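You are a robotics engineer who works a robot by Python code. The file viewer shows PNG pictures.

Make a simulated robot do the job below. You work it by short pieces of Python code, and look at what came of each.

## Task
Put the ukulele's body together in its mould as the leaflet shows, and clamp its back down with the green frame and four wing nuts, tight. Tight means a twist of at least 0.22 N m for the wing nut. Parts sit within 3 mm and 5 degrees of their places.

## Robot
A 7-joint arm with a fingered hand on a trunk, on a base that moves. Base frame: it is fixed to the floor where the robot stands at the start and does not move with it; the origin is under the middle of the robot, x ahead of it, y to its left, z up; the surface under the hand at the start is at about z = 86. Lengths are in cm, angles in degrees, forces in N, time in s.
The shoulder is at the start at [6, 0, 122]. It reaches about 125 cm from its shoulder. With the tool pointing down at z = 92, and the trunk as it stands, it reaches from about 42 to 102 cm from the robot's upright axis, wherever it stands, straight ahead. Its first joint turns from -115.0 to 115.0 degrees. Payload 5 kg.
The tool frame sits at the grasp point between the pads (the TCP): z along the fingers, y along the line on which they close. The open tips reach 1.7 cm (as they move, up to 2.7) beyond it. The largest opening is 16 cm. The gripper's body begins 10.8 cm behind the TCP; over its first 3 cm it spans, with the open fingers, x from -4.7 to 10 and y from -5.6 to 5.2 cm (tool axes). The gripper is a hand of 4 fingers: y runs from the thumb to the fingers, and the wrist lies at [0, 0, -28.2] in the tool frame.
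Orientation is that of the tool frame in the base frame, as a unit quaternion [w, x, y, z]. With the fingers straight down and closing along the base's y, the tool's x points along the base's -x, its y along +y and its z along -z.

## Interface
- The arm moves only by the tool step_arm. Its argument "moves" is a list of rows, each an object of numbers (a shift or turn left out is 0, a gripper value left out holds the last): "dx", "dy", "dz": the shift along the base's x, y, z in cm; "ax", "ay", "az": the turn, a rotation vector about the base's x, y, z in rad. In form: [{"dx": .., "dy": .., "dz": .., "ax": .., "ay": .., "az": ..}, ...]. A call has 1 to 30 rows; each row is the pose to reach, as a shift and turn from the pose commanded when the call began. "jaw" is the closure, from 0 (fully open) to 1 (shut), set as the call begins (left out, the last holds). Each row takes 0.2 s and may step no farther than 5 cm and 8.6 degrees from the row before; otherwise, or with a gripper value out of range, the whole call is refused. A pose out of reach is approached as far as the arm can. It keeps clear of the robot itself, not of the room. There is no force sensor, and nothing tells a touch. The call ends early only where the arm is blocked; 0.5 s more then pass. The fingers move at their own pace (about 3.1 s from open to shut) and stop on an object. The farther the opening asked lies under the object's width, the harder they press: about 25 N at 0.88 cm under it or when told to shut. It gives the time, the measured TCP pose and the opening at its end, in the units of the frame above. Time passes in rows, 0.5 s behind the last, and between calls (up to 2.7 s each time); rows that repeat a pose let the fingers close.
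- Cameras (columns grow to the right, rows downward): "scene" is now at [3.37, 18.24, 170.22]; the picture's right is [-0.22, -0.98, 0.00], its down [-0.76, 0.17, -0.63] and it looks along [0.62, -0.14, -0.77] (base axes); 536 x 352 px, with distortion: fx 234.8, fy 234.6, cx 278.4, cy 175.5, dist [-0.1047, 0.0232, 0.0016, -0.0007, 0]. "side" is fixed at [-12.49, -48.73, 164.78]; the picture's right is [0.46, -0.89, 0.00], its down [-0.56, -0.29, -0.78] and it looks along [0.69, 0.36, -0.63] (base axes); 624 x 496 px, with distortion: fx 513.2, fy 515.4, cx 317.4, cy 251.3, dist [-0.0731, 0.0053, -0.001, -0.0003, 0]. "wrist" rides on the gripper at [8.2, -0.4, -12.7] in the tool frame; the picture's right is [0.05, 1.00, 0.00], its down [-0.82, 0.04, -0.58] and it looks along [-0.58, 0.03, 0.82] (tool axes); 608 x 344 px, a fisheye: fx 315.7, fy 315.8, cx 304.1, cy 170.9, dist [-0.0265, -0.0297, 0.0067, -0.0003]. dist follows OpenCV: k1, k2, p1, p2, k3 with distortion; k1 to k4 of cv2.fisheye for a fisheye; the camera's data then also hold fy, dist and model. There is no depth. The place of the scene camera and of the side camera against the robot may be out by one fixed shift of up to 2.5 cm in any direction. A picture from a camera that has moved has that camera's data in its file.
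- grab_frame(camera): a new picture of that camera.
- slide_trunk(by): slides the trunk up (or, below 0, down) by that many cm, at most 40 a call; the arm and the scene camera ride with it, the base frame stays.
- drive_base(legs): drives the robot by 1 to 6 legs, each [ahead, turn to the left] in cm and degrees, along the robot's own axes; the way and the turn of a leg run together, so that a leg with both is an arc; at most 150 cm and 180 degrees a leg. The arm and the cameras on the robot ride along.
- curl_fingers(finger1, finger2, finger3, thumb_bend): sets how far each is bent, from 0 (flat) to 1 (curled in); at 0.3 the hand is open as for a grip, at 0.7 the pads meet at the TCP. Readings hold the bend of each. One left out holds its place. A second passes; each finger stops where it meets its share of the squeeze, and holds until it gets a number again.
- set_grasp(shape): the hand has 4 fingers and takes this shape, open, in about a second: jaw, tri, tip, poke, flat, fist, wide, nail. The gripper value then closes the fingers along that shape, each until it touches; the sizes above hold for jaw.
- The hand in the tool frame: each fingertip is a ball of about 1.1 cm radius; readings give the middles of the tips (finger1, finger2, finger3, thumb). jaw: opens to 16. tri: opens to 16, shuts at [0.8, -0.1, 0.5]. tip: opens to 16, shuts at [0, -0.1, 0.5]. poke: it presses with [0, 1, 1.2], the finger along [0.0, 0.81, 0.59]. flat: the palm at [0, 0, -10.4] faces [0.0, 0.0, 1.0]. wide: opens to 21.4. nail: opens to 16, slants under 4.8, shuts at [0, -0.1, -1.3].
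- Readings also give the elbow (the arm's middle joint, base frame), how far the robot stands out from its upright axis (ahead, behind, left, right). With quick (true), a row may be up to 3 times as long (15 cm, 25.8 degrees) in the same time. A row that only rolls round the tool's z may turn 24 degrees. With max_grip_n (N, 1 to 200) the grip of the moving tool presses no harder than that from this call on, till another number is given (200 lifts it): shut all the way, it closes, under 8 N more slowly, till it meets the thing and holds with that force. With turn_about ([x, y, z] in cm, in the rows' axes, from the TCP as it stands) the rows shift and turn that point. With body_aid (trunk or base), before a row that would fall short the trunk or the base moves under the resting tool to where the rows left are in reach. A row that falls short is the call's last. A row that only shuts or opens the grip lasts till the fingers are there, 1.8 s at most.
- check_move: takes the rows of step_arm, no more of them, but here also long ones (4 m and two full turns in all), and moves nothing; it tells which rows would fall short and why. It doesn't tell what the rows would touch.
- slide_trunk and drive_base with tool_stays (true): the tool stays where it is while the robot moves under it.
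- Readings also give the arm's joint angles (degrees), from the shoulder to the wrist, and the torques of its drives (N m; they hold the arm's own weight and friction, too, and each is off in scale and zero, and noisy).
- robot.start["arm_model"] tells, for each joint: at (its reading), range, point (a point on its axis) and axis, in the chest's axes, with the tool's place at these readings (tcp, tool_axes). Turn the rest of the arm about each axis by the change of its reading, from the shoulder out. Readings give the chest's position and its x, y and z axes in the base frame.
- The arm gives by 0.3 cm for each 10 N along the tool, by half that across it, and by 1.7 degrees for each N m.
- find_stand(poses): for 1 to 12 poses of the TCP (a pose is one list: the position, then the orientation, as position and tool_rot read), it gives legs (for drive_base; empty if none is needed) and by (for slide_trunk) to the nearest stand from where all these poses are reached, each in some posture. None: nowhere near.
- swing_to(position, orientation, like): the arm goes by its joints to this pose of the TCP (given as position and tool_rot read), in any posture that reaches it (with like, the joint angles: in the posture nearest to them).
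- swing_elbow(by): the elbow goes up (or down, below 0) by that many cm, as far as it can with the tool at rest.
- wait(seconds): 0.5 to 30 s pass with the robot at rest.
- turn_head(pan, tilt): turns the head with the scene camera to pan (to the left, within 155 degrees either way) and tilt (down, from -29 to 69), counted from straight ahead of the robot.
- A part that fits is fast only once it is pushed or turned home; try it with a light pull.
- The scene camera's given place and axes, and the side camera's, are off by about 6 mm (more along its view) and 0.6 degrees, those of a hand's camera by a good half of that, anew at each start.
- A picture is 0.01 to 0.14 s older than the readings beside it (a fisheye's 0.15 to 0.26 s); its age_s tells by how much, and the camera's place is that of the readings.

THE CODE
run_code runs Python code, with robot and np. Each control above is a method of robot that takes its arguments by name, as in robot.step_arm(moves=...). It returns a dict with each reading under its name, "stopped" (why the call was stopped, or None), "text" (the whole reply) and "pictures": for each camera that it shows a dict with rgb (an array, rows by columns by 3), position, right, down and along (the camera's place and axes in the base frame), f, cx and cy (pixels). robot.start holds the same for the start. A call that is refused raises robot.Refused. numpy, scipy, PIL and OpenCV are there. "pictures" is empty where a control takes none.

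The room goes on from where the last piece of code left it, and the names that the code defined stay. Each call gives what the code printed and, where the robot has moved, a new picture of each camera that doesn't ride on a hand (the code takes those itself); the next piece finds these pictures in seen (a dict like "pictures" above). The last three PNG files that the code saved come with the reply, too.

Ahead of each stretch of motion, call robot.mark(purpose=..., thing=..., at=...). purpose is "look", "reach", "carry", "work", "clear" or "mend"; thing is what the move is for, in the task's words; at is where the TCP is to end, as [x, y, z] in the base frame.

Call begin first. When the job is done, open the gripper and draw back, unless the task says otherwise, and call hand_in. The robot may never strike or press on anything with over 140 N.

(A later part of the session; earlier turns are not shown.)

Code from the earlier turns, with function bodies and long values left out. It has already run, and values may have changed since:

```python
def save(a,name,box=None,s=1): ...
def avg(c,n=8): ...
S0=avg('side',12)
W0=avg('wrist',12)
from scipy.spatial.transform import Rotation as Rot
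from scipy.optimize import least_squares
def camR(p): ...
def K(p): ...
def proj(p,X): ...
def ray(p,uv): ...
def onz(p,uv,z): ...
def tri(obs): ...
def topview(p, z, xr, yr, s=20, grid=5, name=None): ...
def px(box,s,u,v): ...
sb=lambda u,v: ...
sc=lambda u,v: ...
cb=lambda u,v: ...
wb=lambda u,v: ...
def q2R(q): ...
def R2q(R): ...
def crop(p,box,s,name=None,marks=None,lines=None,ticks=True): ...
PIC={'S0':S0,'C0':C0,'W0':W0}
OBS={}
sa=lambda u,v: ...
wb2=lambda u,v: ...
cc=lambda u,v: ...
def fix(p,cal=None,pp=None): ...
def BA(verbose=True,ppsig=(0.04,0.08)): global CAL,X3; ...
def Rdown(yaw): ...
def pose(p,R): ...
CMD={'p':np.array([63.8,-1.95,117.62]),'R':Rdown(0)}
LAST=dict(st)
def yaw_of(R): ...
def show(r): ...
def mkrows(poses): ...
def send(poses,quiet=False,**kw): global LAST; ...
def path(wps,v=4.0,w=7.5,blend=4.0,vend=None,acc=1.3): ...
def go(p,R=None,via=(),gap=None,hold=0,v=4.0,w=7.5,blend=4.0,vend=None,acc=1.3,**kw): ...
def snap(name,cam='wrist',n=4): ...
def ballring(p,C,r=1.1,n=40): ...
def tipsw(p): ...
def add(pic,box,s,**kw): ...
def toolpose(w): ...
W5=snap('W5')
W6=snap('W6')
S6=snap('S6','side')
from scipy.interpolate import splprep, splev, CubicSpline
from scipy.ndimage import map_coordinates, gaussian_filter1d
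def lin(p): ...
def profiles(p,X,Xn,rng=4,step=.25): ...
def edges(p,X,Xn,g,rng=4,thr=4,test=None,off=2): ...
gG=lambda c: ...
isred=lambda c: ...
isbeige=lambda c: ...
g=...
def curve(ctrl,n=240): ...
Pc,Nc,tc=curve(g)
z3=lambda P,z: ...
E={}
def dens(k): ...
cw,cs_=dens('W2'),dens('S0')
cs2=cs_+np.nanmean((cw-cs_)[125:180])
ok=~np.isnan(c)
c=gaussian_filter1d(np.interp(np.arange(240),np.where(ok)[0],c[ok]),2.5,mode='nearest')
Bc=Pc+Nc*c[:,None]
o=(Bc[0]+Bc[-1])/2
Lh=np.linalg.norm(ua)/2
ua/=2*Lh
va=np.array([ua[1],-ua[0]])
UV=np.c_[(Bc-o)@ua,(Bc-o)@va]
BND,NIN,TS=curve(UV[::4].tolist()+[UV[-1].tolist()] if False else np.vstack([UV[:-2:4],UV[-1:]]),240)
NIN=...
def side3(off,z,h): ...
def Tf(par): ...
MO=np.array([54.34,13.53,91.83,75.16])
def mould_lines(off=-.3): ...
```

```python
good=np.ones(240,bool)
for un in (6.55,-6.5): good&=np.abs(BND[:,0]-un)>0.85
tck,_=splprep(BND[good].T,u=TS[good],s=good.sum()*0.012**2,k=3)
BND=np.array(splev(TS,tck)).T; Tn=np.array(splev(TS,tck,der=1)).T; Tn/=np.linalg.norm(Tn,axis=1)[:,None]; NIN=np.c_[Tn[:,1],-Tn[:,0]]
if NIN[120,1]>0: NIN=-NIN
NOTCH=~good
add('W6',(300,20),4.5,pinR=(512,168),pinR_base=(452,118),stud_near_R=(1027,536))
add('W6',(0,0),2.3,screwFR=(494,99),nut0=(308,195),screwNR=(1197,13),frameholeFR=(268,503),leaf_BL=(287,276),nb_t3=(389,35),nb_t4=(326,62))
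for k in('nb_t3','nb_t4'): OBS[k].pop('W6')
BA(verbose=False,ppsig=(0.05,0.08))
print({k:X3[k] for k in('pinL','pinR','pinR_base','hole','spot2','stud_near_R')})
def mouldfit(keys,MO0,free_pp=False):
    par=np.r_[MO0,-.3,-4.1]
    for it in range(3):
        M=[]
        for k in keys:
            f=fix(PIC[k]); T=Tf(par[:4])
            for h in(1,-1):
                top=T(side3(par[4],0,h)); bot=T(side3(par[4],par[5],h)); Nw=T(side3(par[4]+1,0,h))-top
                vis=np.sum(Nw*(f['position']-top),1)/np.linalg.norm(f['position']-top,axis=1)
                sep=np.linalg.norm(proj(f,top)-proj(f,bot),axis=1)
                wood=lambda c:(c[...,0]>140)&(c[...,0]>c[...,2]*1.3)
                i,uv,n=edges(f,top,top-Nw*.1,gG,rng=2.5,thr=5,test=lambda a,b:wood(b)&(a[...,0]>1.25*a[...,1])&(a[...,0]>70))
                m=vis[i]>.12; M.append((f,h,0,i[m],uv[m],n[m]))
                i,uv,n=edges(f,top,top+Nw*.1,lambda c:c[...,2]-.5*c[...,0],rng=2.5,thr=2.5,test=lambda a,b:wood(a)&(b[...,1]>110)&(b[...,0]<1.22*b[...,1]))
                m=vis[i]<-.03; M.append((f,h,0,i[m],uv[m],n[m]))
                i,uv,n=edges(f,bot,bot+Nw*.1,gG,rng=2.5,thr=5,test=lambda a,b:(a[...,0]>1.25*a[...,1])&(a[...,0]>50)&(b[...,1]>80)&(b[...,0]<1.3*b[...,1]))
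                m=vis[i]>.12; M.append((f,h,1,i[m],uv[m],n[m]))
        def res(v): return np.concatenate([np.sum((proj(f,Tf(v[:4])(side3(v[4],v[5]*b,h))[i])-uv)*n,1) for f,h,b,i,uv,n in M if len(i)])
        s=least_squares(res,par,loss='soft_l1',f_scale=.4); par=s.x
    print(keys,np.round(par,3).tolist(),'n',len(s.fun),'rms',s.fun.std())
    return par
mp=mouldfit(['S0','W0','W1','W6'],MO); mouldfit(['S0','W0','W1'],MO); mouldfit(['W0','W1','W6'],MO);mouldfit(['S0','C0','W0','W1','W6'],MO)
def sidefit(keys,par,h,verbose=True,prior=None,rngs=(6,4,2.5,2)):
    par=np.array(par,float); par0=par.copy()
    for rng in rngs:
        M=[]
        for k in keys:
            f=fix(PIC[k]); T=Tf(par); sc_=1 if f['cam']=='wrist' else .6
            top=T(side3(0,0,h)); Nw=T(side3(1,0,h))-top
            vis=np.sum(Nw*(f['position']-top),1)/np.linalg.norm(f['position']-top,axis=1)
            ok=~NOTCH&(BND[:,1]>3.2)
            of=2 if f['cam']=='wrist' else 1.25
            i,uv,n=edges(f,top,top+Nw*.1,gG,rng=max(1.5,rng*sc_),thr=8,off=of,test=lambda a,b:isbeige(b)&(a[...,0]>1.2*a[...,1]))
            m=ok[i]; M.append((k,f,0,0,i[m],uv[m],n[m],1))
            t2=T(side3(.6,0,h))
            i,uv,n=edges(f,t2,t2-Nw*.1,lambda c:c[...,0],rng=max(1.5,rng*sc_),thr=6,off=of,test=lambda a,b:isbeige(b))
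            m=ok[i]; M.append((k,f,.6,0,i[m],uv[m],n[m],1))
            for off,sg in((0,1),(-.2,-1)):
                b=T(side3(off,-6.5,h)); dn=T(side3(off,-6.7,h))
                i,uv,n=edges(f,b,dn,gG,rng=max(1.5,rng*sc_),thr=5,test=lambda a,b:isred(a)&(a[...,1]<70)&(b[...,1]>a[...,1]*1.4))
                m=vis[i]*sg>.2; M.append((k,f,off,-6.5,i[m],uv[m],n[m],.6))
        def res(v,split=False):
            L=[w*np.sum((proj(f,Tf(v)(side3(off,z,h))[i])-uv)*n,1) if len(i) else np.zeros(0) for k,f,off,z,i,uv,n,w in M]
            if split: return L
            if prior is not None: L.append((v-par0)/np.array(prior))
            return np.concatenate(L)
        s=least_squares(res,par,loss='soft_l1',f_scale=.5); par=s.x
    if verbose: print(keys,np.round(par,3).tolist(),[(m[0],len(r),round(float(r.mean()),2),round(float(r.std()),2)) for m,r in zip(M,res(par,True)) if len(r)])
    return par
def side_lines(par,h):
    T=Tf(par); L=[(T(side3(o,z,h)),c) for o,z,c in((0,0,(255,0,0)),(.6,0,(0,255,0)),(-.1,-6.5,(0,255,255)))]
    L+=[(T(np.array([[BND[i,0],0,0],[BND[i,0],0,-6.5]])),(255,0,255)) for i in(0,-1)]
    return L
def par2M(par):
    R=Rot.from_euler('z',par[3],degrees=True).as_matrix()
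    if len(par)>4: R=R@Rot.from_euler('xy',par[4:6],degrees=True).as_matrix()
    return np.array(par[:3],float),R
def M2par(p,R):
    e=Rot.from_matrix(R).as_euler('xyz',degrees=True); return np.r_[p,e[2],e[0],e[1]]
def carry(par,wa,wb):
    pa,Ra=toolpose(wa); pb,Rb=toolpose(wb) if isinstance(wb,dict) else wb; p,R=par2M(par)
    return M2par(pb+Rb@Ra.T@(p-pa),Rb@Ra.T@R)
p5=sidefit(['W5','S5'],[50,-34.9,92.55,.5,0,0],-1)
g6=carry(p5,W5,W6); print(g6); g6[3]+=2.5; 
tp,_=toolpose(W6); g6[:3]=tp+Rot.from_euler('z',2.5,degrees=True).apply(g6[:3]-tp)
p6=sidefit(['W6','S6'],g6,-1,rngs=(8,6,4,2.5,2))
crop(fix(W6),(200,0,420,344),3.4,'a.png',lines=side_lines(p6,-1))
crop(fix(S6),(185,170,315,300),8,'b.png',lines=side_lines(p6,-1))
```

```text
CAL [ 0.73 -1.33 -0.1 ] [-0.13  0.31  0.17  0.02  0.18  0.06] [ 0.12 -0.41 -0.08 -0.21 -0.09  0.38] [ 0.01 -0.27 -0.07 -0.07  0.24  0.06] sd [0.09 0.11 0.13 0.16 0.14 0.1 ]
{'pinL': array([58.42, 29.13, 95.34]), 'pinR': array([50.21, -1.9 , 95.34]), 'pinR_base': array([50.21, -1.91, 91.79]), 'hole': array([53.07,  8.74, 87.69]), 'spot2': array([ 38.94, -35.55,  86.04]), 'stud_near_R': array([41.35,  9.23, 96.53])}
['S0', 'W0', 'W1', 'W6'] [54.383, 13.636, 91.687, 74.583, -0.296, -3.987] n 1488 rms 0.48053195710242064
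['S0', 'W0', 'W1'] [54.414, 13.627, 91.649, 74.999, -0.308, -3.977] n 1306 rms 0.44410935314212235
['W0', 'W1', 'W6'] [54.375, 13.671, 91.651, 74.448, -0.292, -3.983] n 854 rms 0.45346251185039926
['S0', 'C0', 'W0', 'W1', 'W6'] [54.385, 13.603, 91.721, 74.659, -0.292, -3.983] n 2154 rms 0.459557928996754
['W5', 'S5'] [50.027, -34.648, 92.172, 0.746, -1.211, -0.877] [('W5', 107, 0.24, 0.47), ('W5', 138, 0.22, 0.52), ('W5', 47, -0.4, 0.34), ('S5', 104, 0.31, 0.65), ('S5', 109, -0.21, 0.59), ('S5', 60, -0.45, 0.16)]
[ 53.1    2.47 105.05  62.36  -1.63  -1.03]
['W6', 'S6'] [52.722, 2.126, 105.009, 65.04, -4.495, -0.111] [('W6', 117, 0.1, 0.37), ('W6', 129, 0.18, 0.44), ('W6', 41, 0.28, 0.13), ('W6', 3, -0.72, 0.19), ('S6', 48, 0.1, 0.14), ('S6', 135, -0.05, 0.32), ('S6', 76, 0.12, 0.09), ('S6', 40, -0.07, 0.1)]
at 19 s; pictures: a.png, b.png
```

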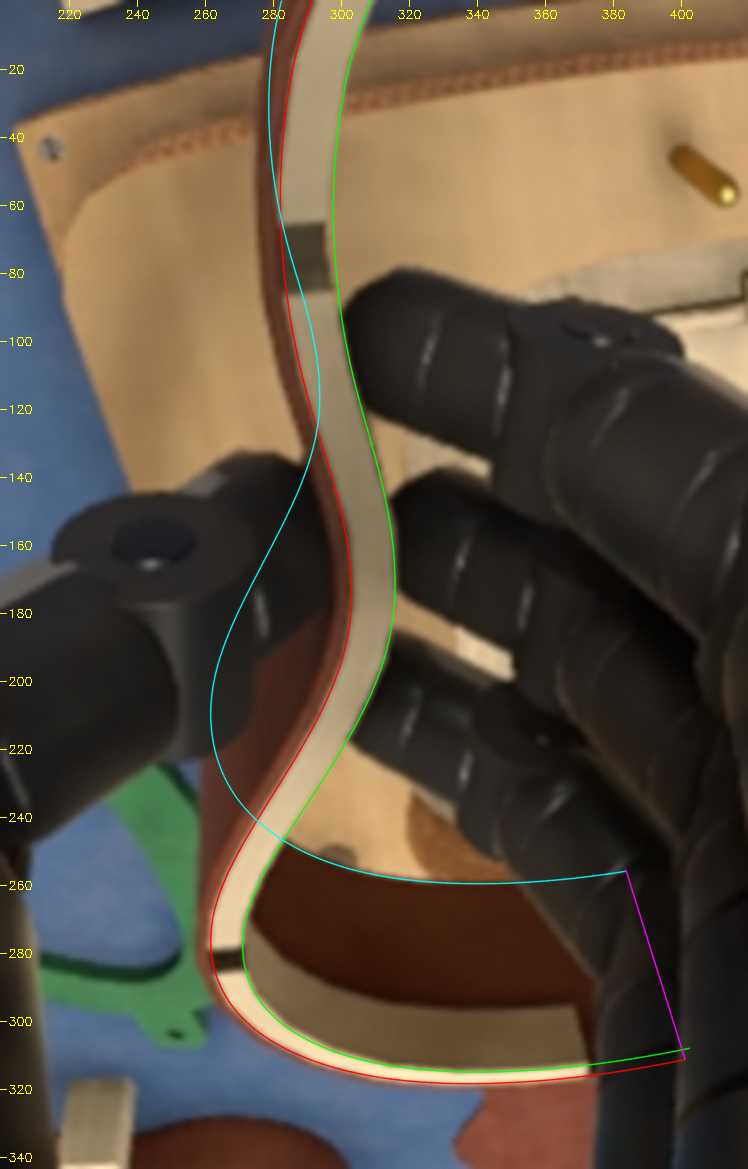

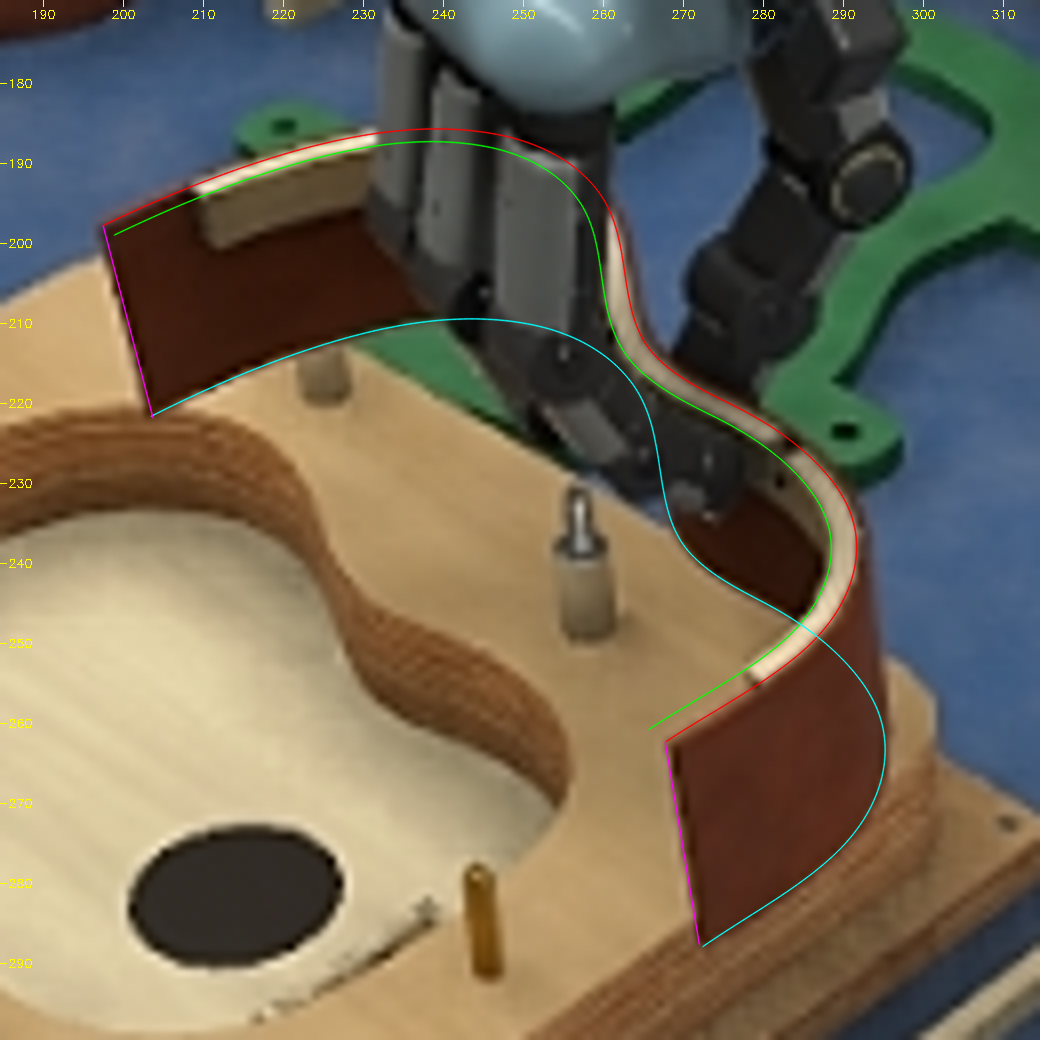

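```python
MO=np.array([54.385,13.62,91.72,74.8]); ZS=87.73
def tool_for(par_now,w,par_goal):
    tp,tR=toolpose(w); p,R=par2M(par_now); pg,Rg=par2M(par_goal)
    D=Rg@R.T; return pg+D@(tp-p),D@tR
def inmould(du=0,dv=0,z=0,yaw=0,roll=0,pitch=0):
    p=Tf(MO)(np.array([du,dv,0])); return np.array([p[0],p[1],z,MO[3]+yaw,roll,pitch])
def rel(par):
    p,R=par2M(par); pm,Rm=par2M(MO); return M2par(Rm.T@(p-pm),Rm.T@R)
tp,tR=tool_for(p6,W6,inmould(dv=.2,z=MO[2]+6.5+.9)); print(tp,yaw_of(tR))
go(tp,tR,via=[(tp+[0,-.8,5],tR)],v=3,vend=.5,hold=2,blend=2.5)
W7=snap('W7'); S7=snap('S7','side'); C7=snap('C7','scene')
p7=sidefit(['W7','S7'],carry(p6,W6,W7),-1); print(rel(p7))
MO_lines=lambda:[(Tf(MO)(side3(-.3,0,h)),(0,0,255)) for h in(1,-1)]
crop(fix(W7),(200,0,480,344),3.4,'a.png',lines=side_lines(p7,-1)+MO_lines())
crop(fix(S7),(130,180,290,310),8,'b.png',lines=side_lines(p7,-1)+MO_lines())
```

```text
[61.23  9.82 98.45] 69.57735734719442
t 21.4 pos [61.24 10.04 98.29] err [ 0.01  0.22 -0.16] roterr [ 0.16 -0.17 -0.03] gap 0.22 stopped None
   q [15.0, 34.2, 29.9, 116.2, -22.5, 39.3, -130.3] tau [-0.05, -38.87, 5.81, -10.04, -0.03, -0.07, 0.02]
   tips [[3.01, 0.57, 0.45], [0.0, 1.32, 0.56], [-3.04, 0.83, 0.4], [-0.04, -1.31, 0.24]] bend [0.71, 0.69, 0.71, 0.69]
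['W7', 'S7'] [54.18, 13.841, 98.914, 74.718, -0.133, -0.2] [('W7', 145, 0.13, 0.38), ('W7', 141, 0.17, 0.45), ('W7', 41, 0.25, 0.1), ('W7', 3, -0.77, 0.18), ('S7', 74, 0.1, 0.18), ('S7', 109, 0.01, 0.27), ('S7', 95, -0.0, 0.16), ('S7', 34, -0.07, 0.08)]
[ 0.16  0.26  7.19 -0.08 -0.13 -0.2 ]
at 21 s; pictures: scene, side, a.png, b.png
```

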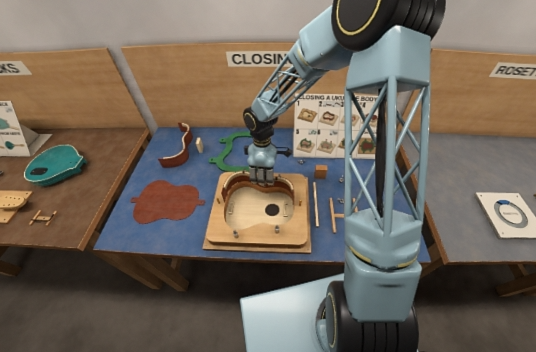

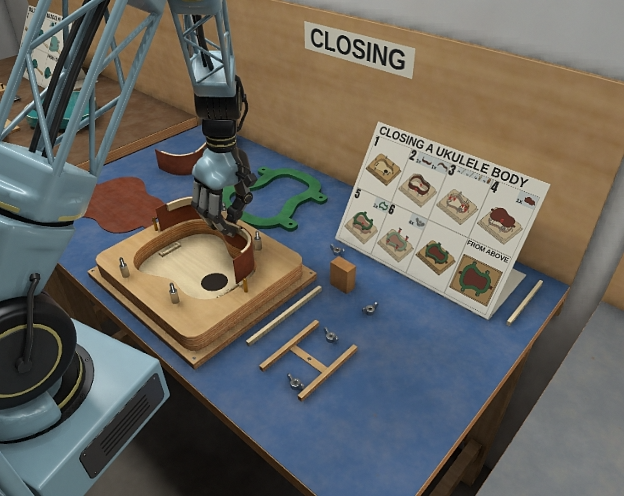

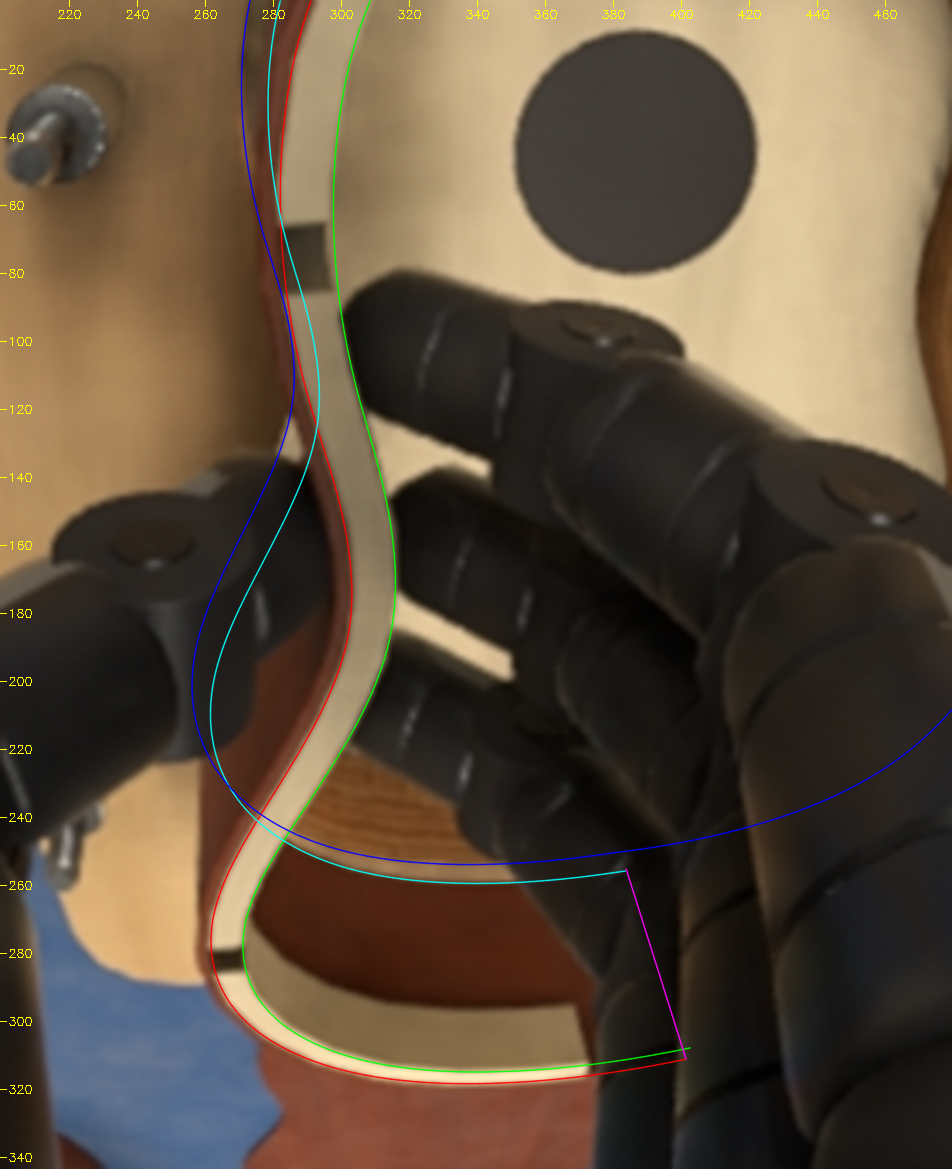

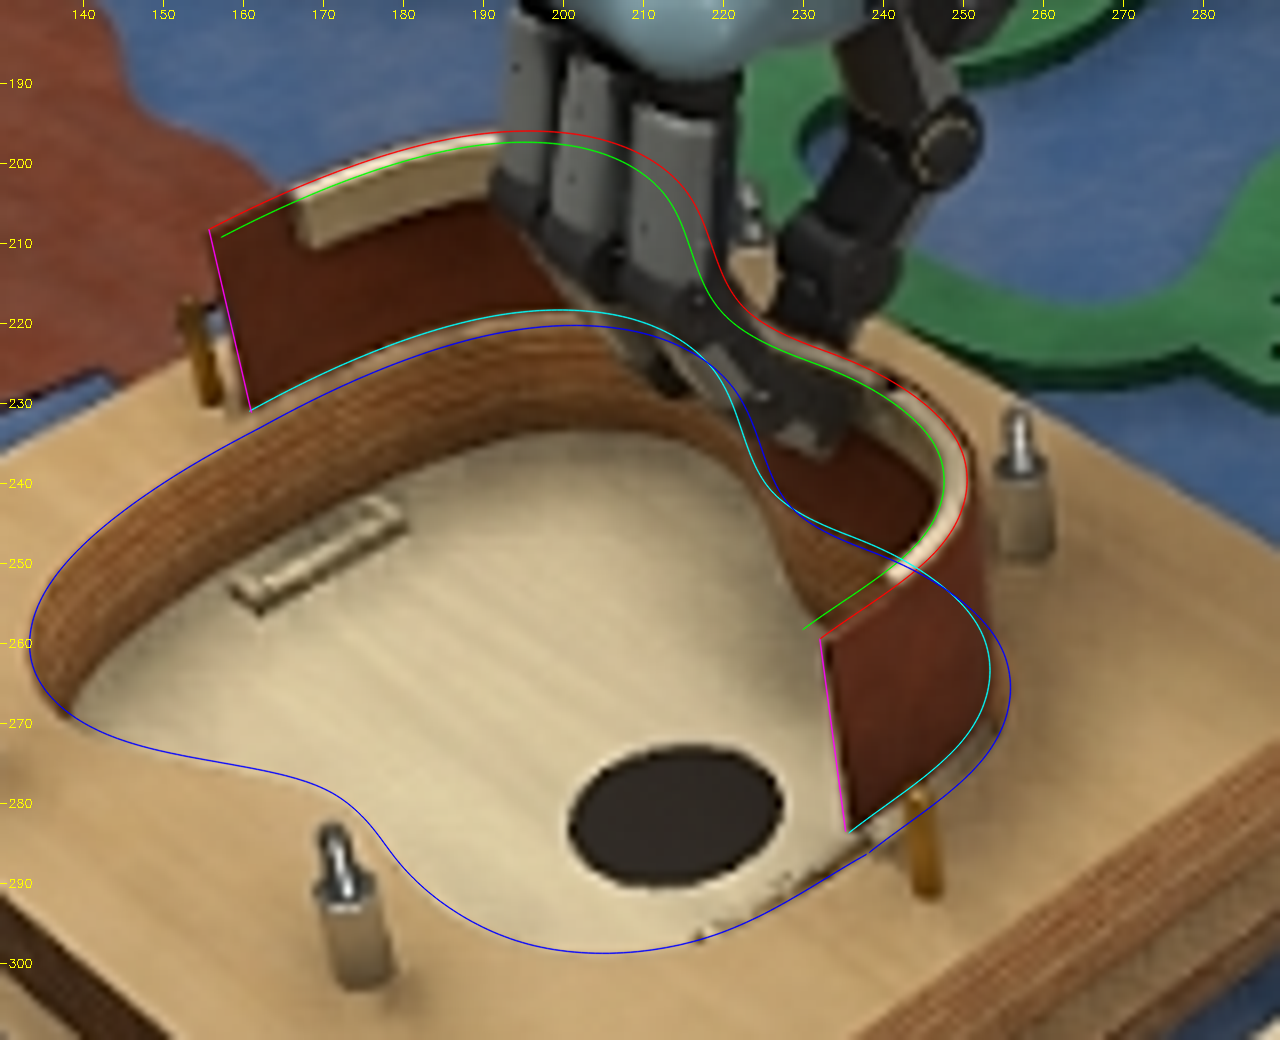

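```python
def circle(c,r,n=80):
    t=np.linspace(0,2*np.pi,n); return np.asarray(c)+np.c_[r*np.cos(t),r*np.sin(t),0*t]
def holefit(k,z=ZS,c0=(53.07,8.74),r0=2.8):
    f=fix(PIC[k]); v=np.r_[c0,r0]
    for it in range(2):
        i,uv,n=edges(f,circle([v[0],v[1],z],v[2]),circle([v[0],v[1],z],v[2]+.1),gG,rng=4,thr=10,test=lambda a,b:(a[...,1]<85)&(a[...,1]>35)&(b[...,1]>130))
        s=least_squares(lambda v:np.sum((proj(f,circle([v[0],v[1],z],v[2]))[i]-uv)*n,1),v,loss='soft_l1',f_scale=.3); v=s.x
    return v,len(i),proj(f,np.r_[v[:2],z])
for k in('S0','S7','C0','W1','W7'):
    v,n,uv=holefit(k); print(k,v,n)
    if k!='S7': OBS['hole'][k]=uv
add('W7',(200,0),3.4,stud_far_R=(31,160))
BA(verbose=False,ppsig=(0.05,0.08))
print({k:X3[k] for k in('pinL','pinR','pinR_base','hole','spot2','stud_far_R')}, {k:PIC[k].get('pp') for k in('W0','W1','W2','W6','W7')})
mp=mouldfit(['S0','W0','W1','W6','W7'],MO); mouldfit(['S0','W7'],MO); mouldfit(['S0','C0','W6','W7'],MO)
p7=sidefit(['W7','S7'],p7,-1); print(rel(p7))
p7b=sidefit(['W7','S7','C7'],p7,-1); print(rel(p7b))
crop(fix(W7),(250,200,390,330),8,'a.png',lines=side_lines(p7,-1)+[(Tf(mp[:4])(side3(mp[4],0,-1)),(0,0,255))])
```

```text
S0 [53.09  8.78  2.97] 80
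S7 [53.09  8.78  2.97] 80
C0 [53.16  8.83  2.89] 80
W1 [53.06  8.76  2.92] 80
W7 [53.04  8.8   2.96] 80
CAL [ 0.77 -1.35 -0.07] [-0.11  0.29  0.16 -0.01  0.15  0.06] [ 0.11 -0.4  -0.08 -0.24 -0.09  0.36] [-0.01 -0.25 -0.07 -0.03  0.26  0.04] sd [0.08 0.1  0.12 0.15 0.14 0.1 ]
{'pinL': array([58.4 , 29.11, 95.34]), 'pinR': array([50.21, -1.91, 95.35]), 'pinR_base': array([50.2 , -1.92, 91.79]), 'hole': array([53.07,  8.81, 87.71]), 'spot2': array([ 38.95, -35.57,  86.04]), 'stud_far_R': array([63.47,  3.44, 96.54])} {'W0': array([ 0.  , -0.02, -0.03, -0.06, -0.  ,  0.04]), 'W1': array([ 0.01,  0.09, -0.02,  0.12, -0.03,  0.02]), 'W2': array([-0.  , -0.06,  0.02, -0.02, -0.  , -0.03]), 'W6': array([-0.02, -0.02,  0.02, -0.02,  0.03, -0.03]), 'W7': array([ 0.01,  0.01,  0.  , -0.  , -0.01,  0.  ])}
['S0', 'W0', 'W1', 'W6', 'W7'] [54.325, 13.574, 91.764, 75.046, -0.299, -3.994] n 1704 rms 0.48768324834571547
['S0', 'W7'] [54.332, 13.54, 91.729, 75.069, -0.348, -3.991] n 853 rms 0.4831743938553477
['S0', 'C0', 'W6', 'W7'] [54.331, 13.569, 91.794, 75.054, -0.292, -3.971] n 1706 rms 0.4771325363848749
['W7', 'S7'] [54.214, 13.864, 98.885, 74.752, -0.161, -0.234] [('W7', 145, 0.15, 0.37), ('W7', 141, 0.16, 0.44), ('W7', 41, 0.2, 0.1), ('W7', 3, -0.76, 0.16), ('S7', 73, 0.08, 0.18), ('S7', 109, 0.03, 0.27), ('S7', 96, -0.04, 0.16), ('S7', 34, -0.08, 0.07)]
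[ 0.19  0.23  7.16 -0.05 -0.16 -0.23]
['W7', 'S7', 'C7'] [54.215, 13.869, 98.863, 74.758, -0.273, -0.25] [('W7', 145, 0.16, 0.38), ('W7', 141, 0.15, 0.44), ('W7', 41, 0.18, 0.11), ('W7', 3, -0.66, 0.15), ('S7', 74, 0.09, 0.18), ('S7', 109, 0.02, 0.27), ('S7', 96, -0.04, 0.16), ('S7', 34, -0.06, 0.07), ('C7', 89, 0.14, 0.16), ('C7', 156, 0.34, 0.3), ('C7', 139, 0.14, 0.13)]
[ 0.2   0.23  7.14 -0.04 -0.27 -0.25]
at 21 s; pictures: a.png
```

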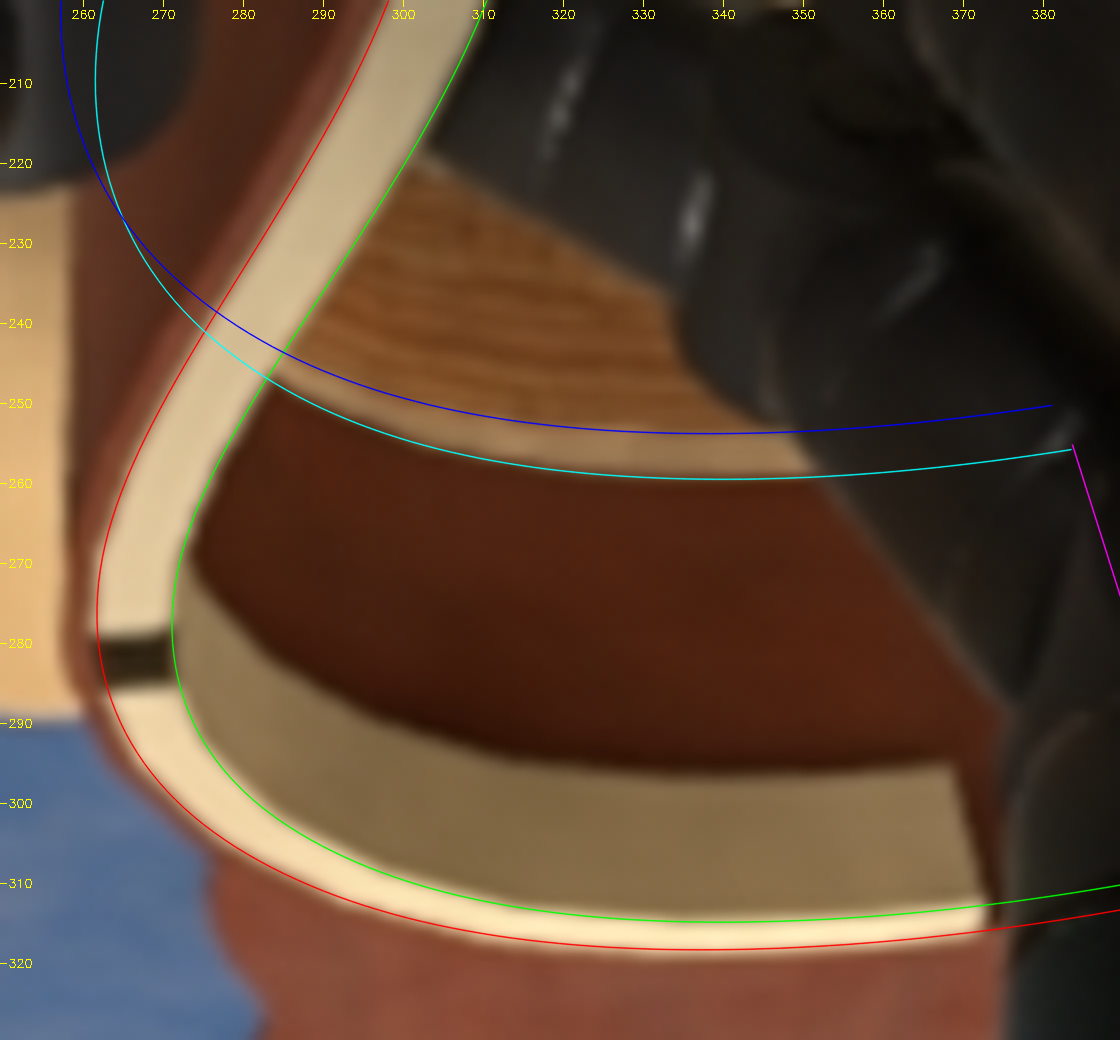

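```python
MO=np.array([54.325,13.575,91.77,75.05])
def nowpose():
    w=robot.grab_frame(camera='wrist')['pictures']['wrist']; return toolpose(w)
def corr(tp,tR,now=None,gain=1.0):
    p,R=nowpose() if now is None else now
    return CMD['p']+gain*(np.asarray(tp)-p), Rot.from_rotvec(gain*Rot.from_matrix(tR@R.T).as_rotvec()).as_matrix()@CMD['R']
tp,tR=tool_for(p7,W7,inmould(dv=.18,z=MO[2]+6.5+.25))
go(*corr(tp,tR),v=.5,hold=1)
print(nowpose()[0], rel(carry(p7,W7,nowpose())))
```

```text
t 22.4 pos [61.23  9.64 98.01] err [ 0.05  0.03 -0.06] roterr [-0.03  0.18  0.17] gap 0.25 stopped None
   q [14.8, 34.7, 29.7, 115.9, -22.9, 39.9, -130.6] tau [0.76, -40.04, 6.36, -9.7, 0.02, 0.14, -0.06]
   tips [[2.96, 0.62, 0.51], [0.0, 1.32, 0.56], [-3.04, 0.83, 0.4], [-0.04, -1.31, 0.24]] bend [0.72, 0.69, 0.71, 0.69]
[61.23  9.58 98.11] [-0.19  0.08  7.04  0.2   0.43  0.27]
at 22 s; pictures: scene, side
```

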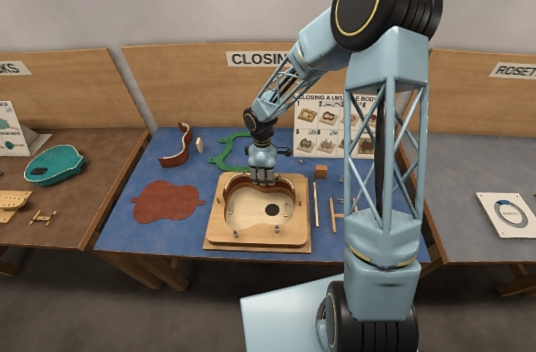

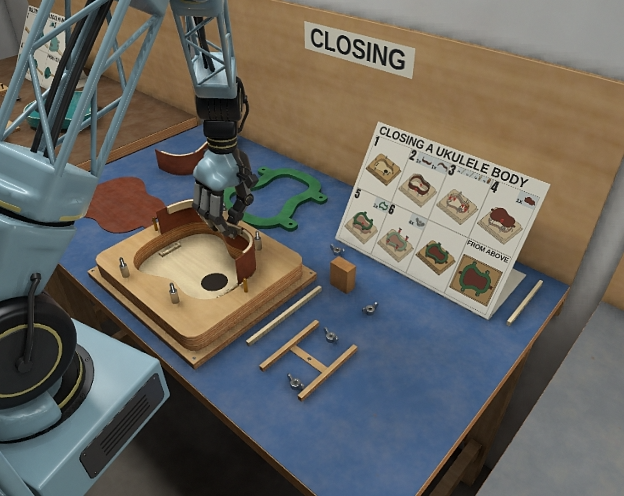

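```python
W8=snap('W8'); S8=snap('S8','side')
p8=sidefit(['W8','S8'],carry(p7,W7,W8),-1); print(rel(p8))
print(holefit('W8')); print(toolpose(W8)[0],CMD['p'], np.degrees(Rot.from_matrix(toolpose(W8)[1]@CMD['R'].T).as_rotvec()))
print(sidefit(['S8'],p8,-1,prior=[1,1,.02,1,1,1]))
crop(fix(W8),(250,200,390,330),8,'a.png',lines=side_lines(p8,-1)+MO_lines())
```

```text
['W8', 'S8'] [54.21, 13.471, 98.691, 75.817, 0.798, 0.401] [('W8', 146, 0.3, 0.42), ('W8', 143, 0.14, 0.39), ('W8', 39, -0.17, 0.27), ('W8', 2, -1.01, 0.1), ('S8', 73, -0.23, 0.16), ('S8', 107, 0.44, 0.32), ('S8', 92, -0.29, 0.26), ('S8', 30, -0.3, 0.24)]
[-0.13  0.08  6.92  0.77  0.8   0.4 ]
(array([53.04,  8.73,  2.99]), 80, array([388.13,  50.72]))
[61.23  9.58 98.11] [61.18  9.61 98.07] [0.02 0.39 0.06]
['S8'] [54.099, 13.405, 98.691, 75.395, 0.668, 1.101] [('S8', 73, -0.02, 0.18), ('S8', 107, 0.04, 0.15), ('S8', 95, 0.05, 0.22), ('S8', 31, -0.21, 0.28)]
[54.1  13.41 98.69 75.39  0.67  1.1 ]
at 22 s; pictures: a.png
```

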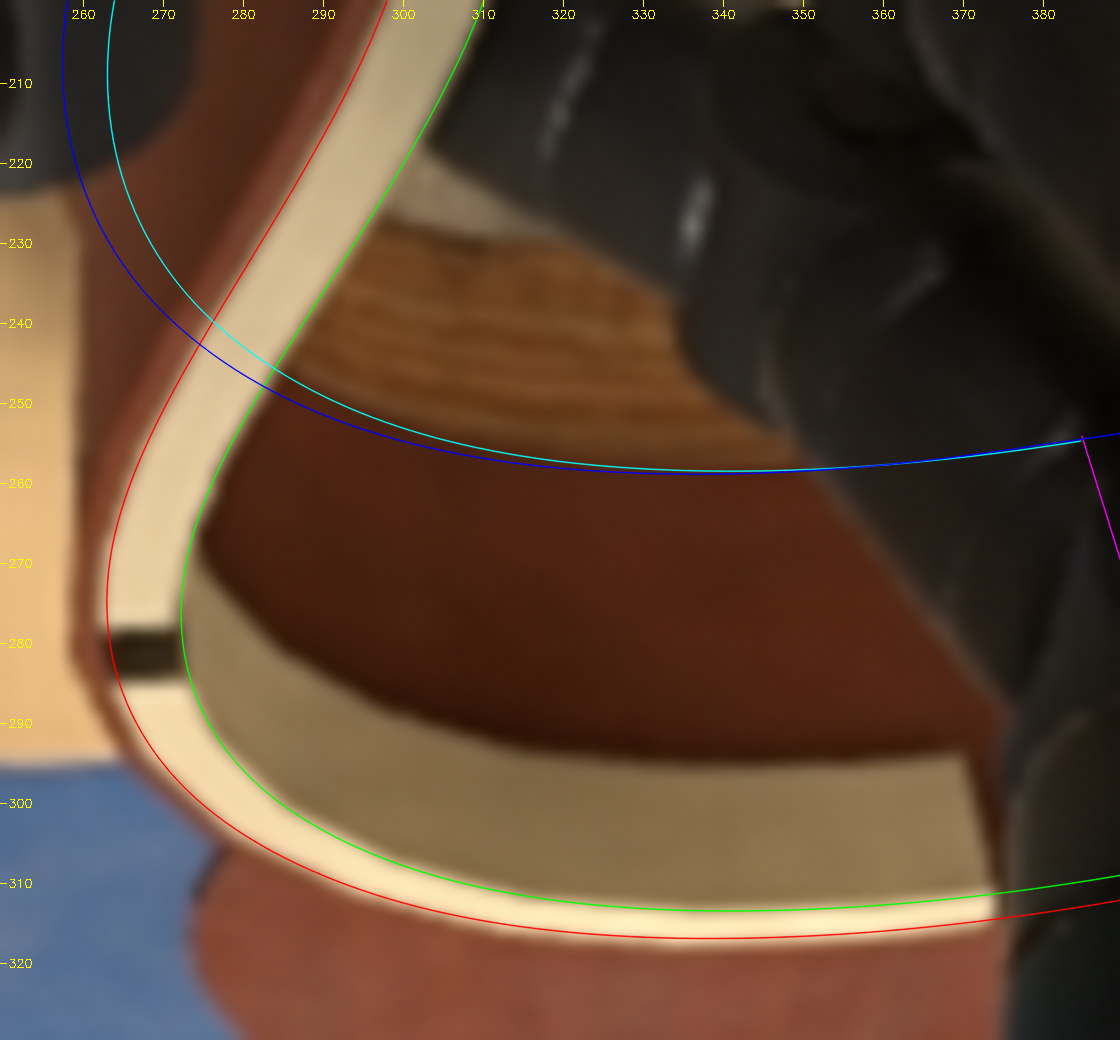

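```python
p8m=p8.copy(); p8m[:2]=(p8[:2]+[54.1,13.41])/2; p8m[3]=75.6; p8m[5]=.7
tp,tR=tool_for(p8m,W8,inmould(du=-.03,dv=.2,z=MO[2]+6.5+.12,pitch=1.0,roll=.5))
print(tp-toolpose(W8)[0])
go(*corr(tp,tR),v=.3,hold=3)
W9=snap('W9'); S9=snap('S9','side')
p9=sidefit(['W9','S9'],carry(p8,W8,W9),-1); print(rel(p9)); print(rel(sidefit(['S9'],p9,-1,prior=[1,1,.02,1,1,1])))
print(holefit('W9')); print(toolpose(W9)[0],CMD['p'], np.degrees(Rot.from_matrix(toolpose(W9)[1]@CMD['R'].T).as_rotvec()))
crop(fix(W9),(250,200,390,330),8,'a.png',lines=side_lines(p9,-1)+MO_lines())
crop(fix(S9),(140,190,280,310),9,'b.png')
```

```text
[-0.07  0.09 -0.25]
t 23.5 pos [61.2   9.78 97.84] err [0.08 0.09 0.02] roterr [0.17 0.01 0.14] gap 0.25 stopped None
   q [14.4, 34.6, 29.2, 116.3, -23.2, 39.1, -129.6] tau [0.93, -40.06, 6.41, -10.12, 0.0, 0.13, 0.0]
   tips [[2.96, 0.62, 0.51], [0.0, 1.32, 0.56], [-3.04, 0.83, 0.4], [-0.04, -1.31, 0.24]] bend [0.72, 0.69, 0.71, 0.69]
['W9', 'S9'] [54.168, 13.67, 98.333, 75.257, -0.191, 0.522] [('W9', 145, 0.26, 0.42), ('W9', 141, 0.13, 0.39), ('W9', 39, -0.0, 0.13), ('W9', 2, -0.77, 0.27), ('S9', 74, 0.01, 0.18), ('S9', 111, 0.24, 0.46), ('S9', 90, -0.34, 0.24), ('S9', 32, -0.28, 0.3)]
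[ 0.05  0.18  6.56  0.21 -0.19  0.52]
['S9'] [54.175, 13.57, 98.333, 74.588, 0.046, 1.107] [('S9', 75, -0.02, 0.14), ('S9', 110, 0.01, 0.2), ('S9', 89, 0.03, 0.09), ('S9', 33, -0.14, 0.25)]
[-0.04  0.14  6.56 -0.46  0.05  1.11]
(array([53.1 ,  8.89,  2.97]), 80, array([389.8 ,  50.13]))
[61.19  9.83 97.76] [61.12  9.69 97.82] [ 0.32 -0.09 -0.  ]
at 24 s; pictures: scene, side, a.png, b.png
```

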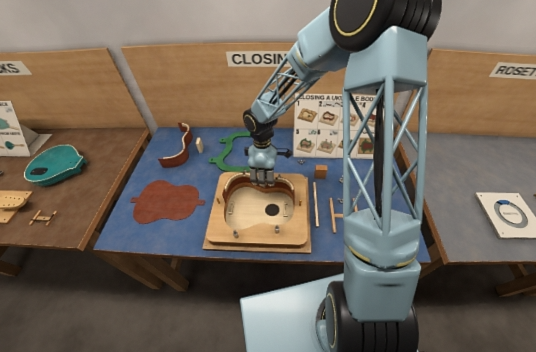

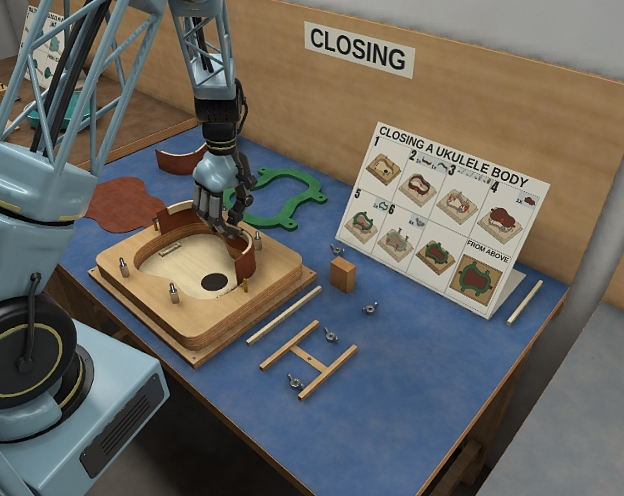

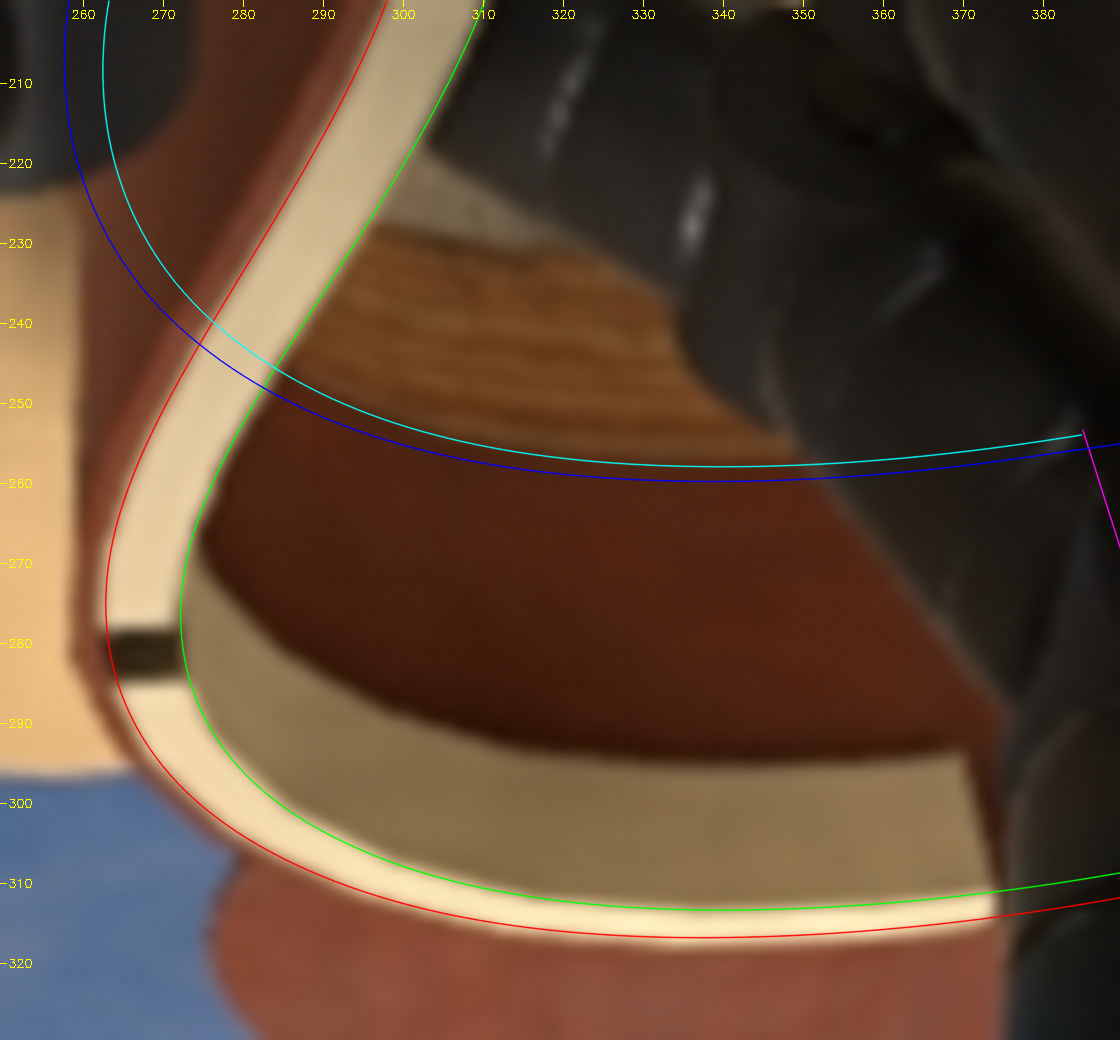

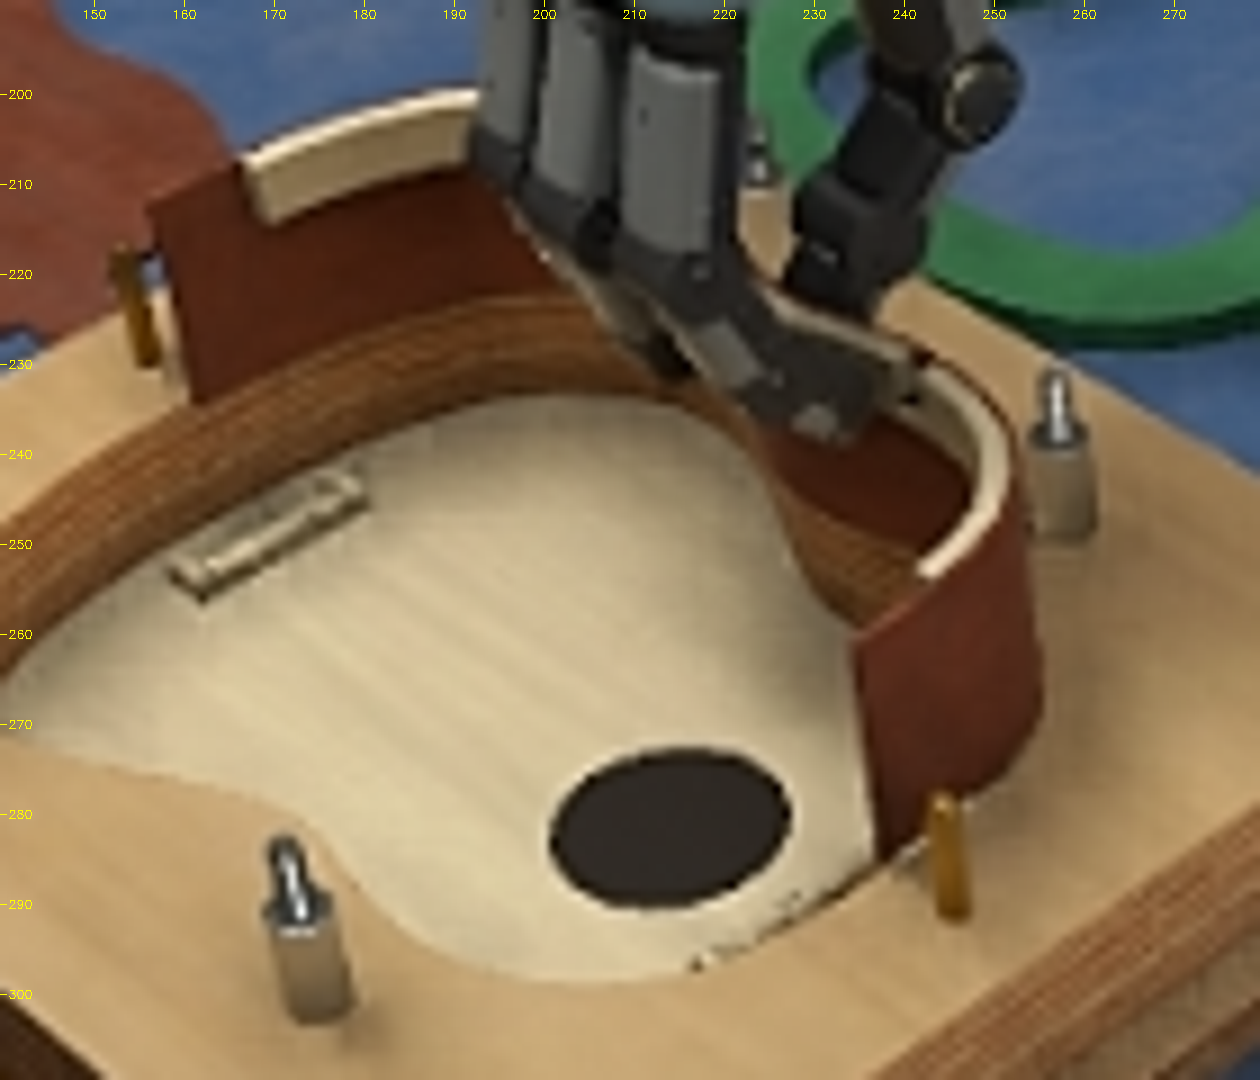

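```python
base_tau=np.array(LAST['joint torques'])
r=go(CMD['p']+[0,0,-1.0],v=.4,hold=1)
W10=snap('W10'); S10=snap('S10','side')
p10=sidefit(['W10','S10'],carry(p9,W9,W10),-1); print(rel(p10))
crop(fix(S10),(140,190,280,310),9,'b.png')
```

```text
t 24.4 pos [61.03  9.71 96.84] err [-0.09  0.02  0.02] roterr [0.16 0.   0.08] gap 0.25 stopped None
   q [13.2, 35.3, 27.6, 116.4, -22.8, 37.9, -130.0] tau [1.08, -40.57, 4.88, -8.77, -0.25, 0.12, -0.01]
   tips [[2.96, 0.62, 0.51], [0.0, 1.32, 0.56], [-3.04, 0.83, 0.4], [-0.04, -1.31, 0.24]] bend [0.72, 0.69, 0.71, 0.69]
['W10', 'S10'] [54.189, 13.71, 97.53, 75.016, 1.007, 0.752] [('W10', 143, 0.21, 0.36), ('W10', 143, 0.17, 0.4), ('W10', 39, 0.03, 0.31), ('S10', 72, 0.07, 0.18), ('S10', 108, 0.15, 0.34), ('S10', 86, -0.16, 0.18), ('S10', 25, 0.59, 0.22)]
[ 0.09  0.17  5.76 -0.03  1.01  0.75]
at 24 s; pictures: scene, side, b.png
```

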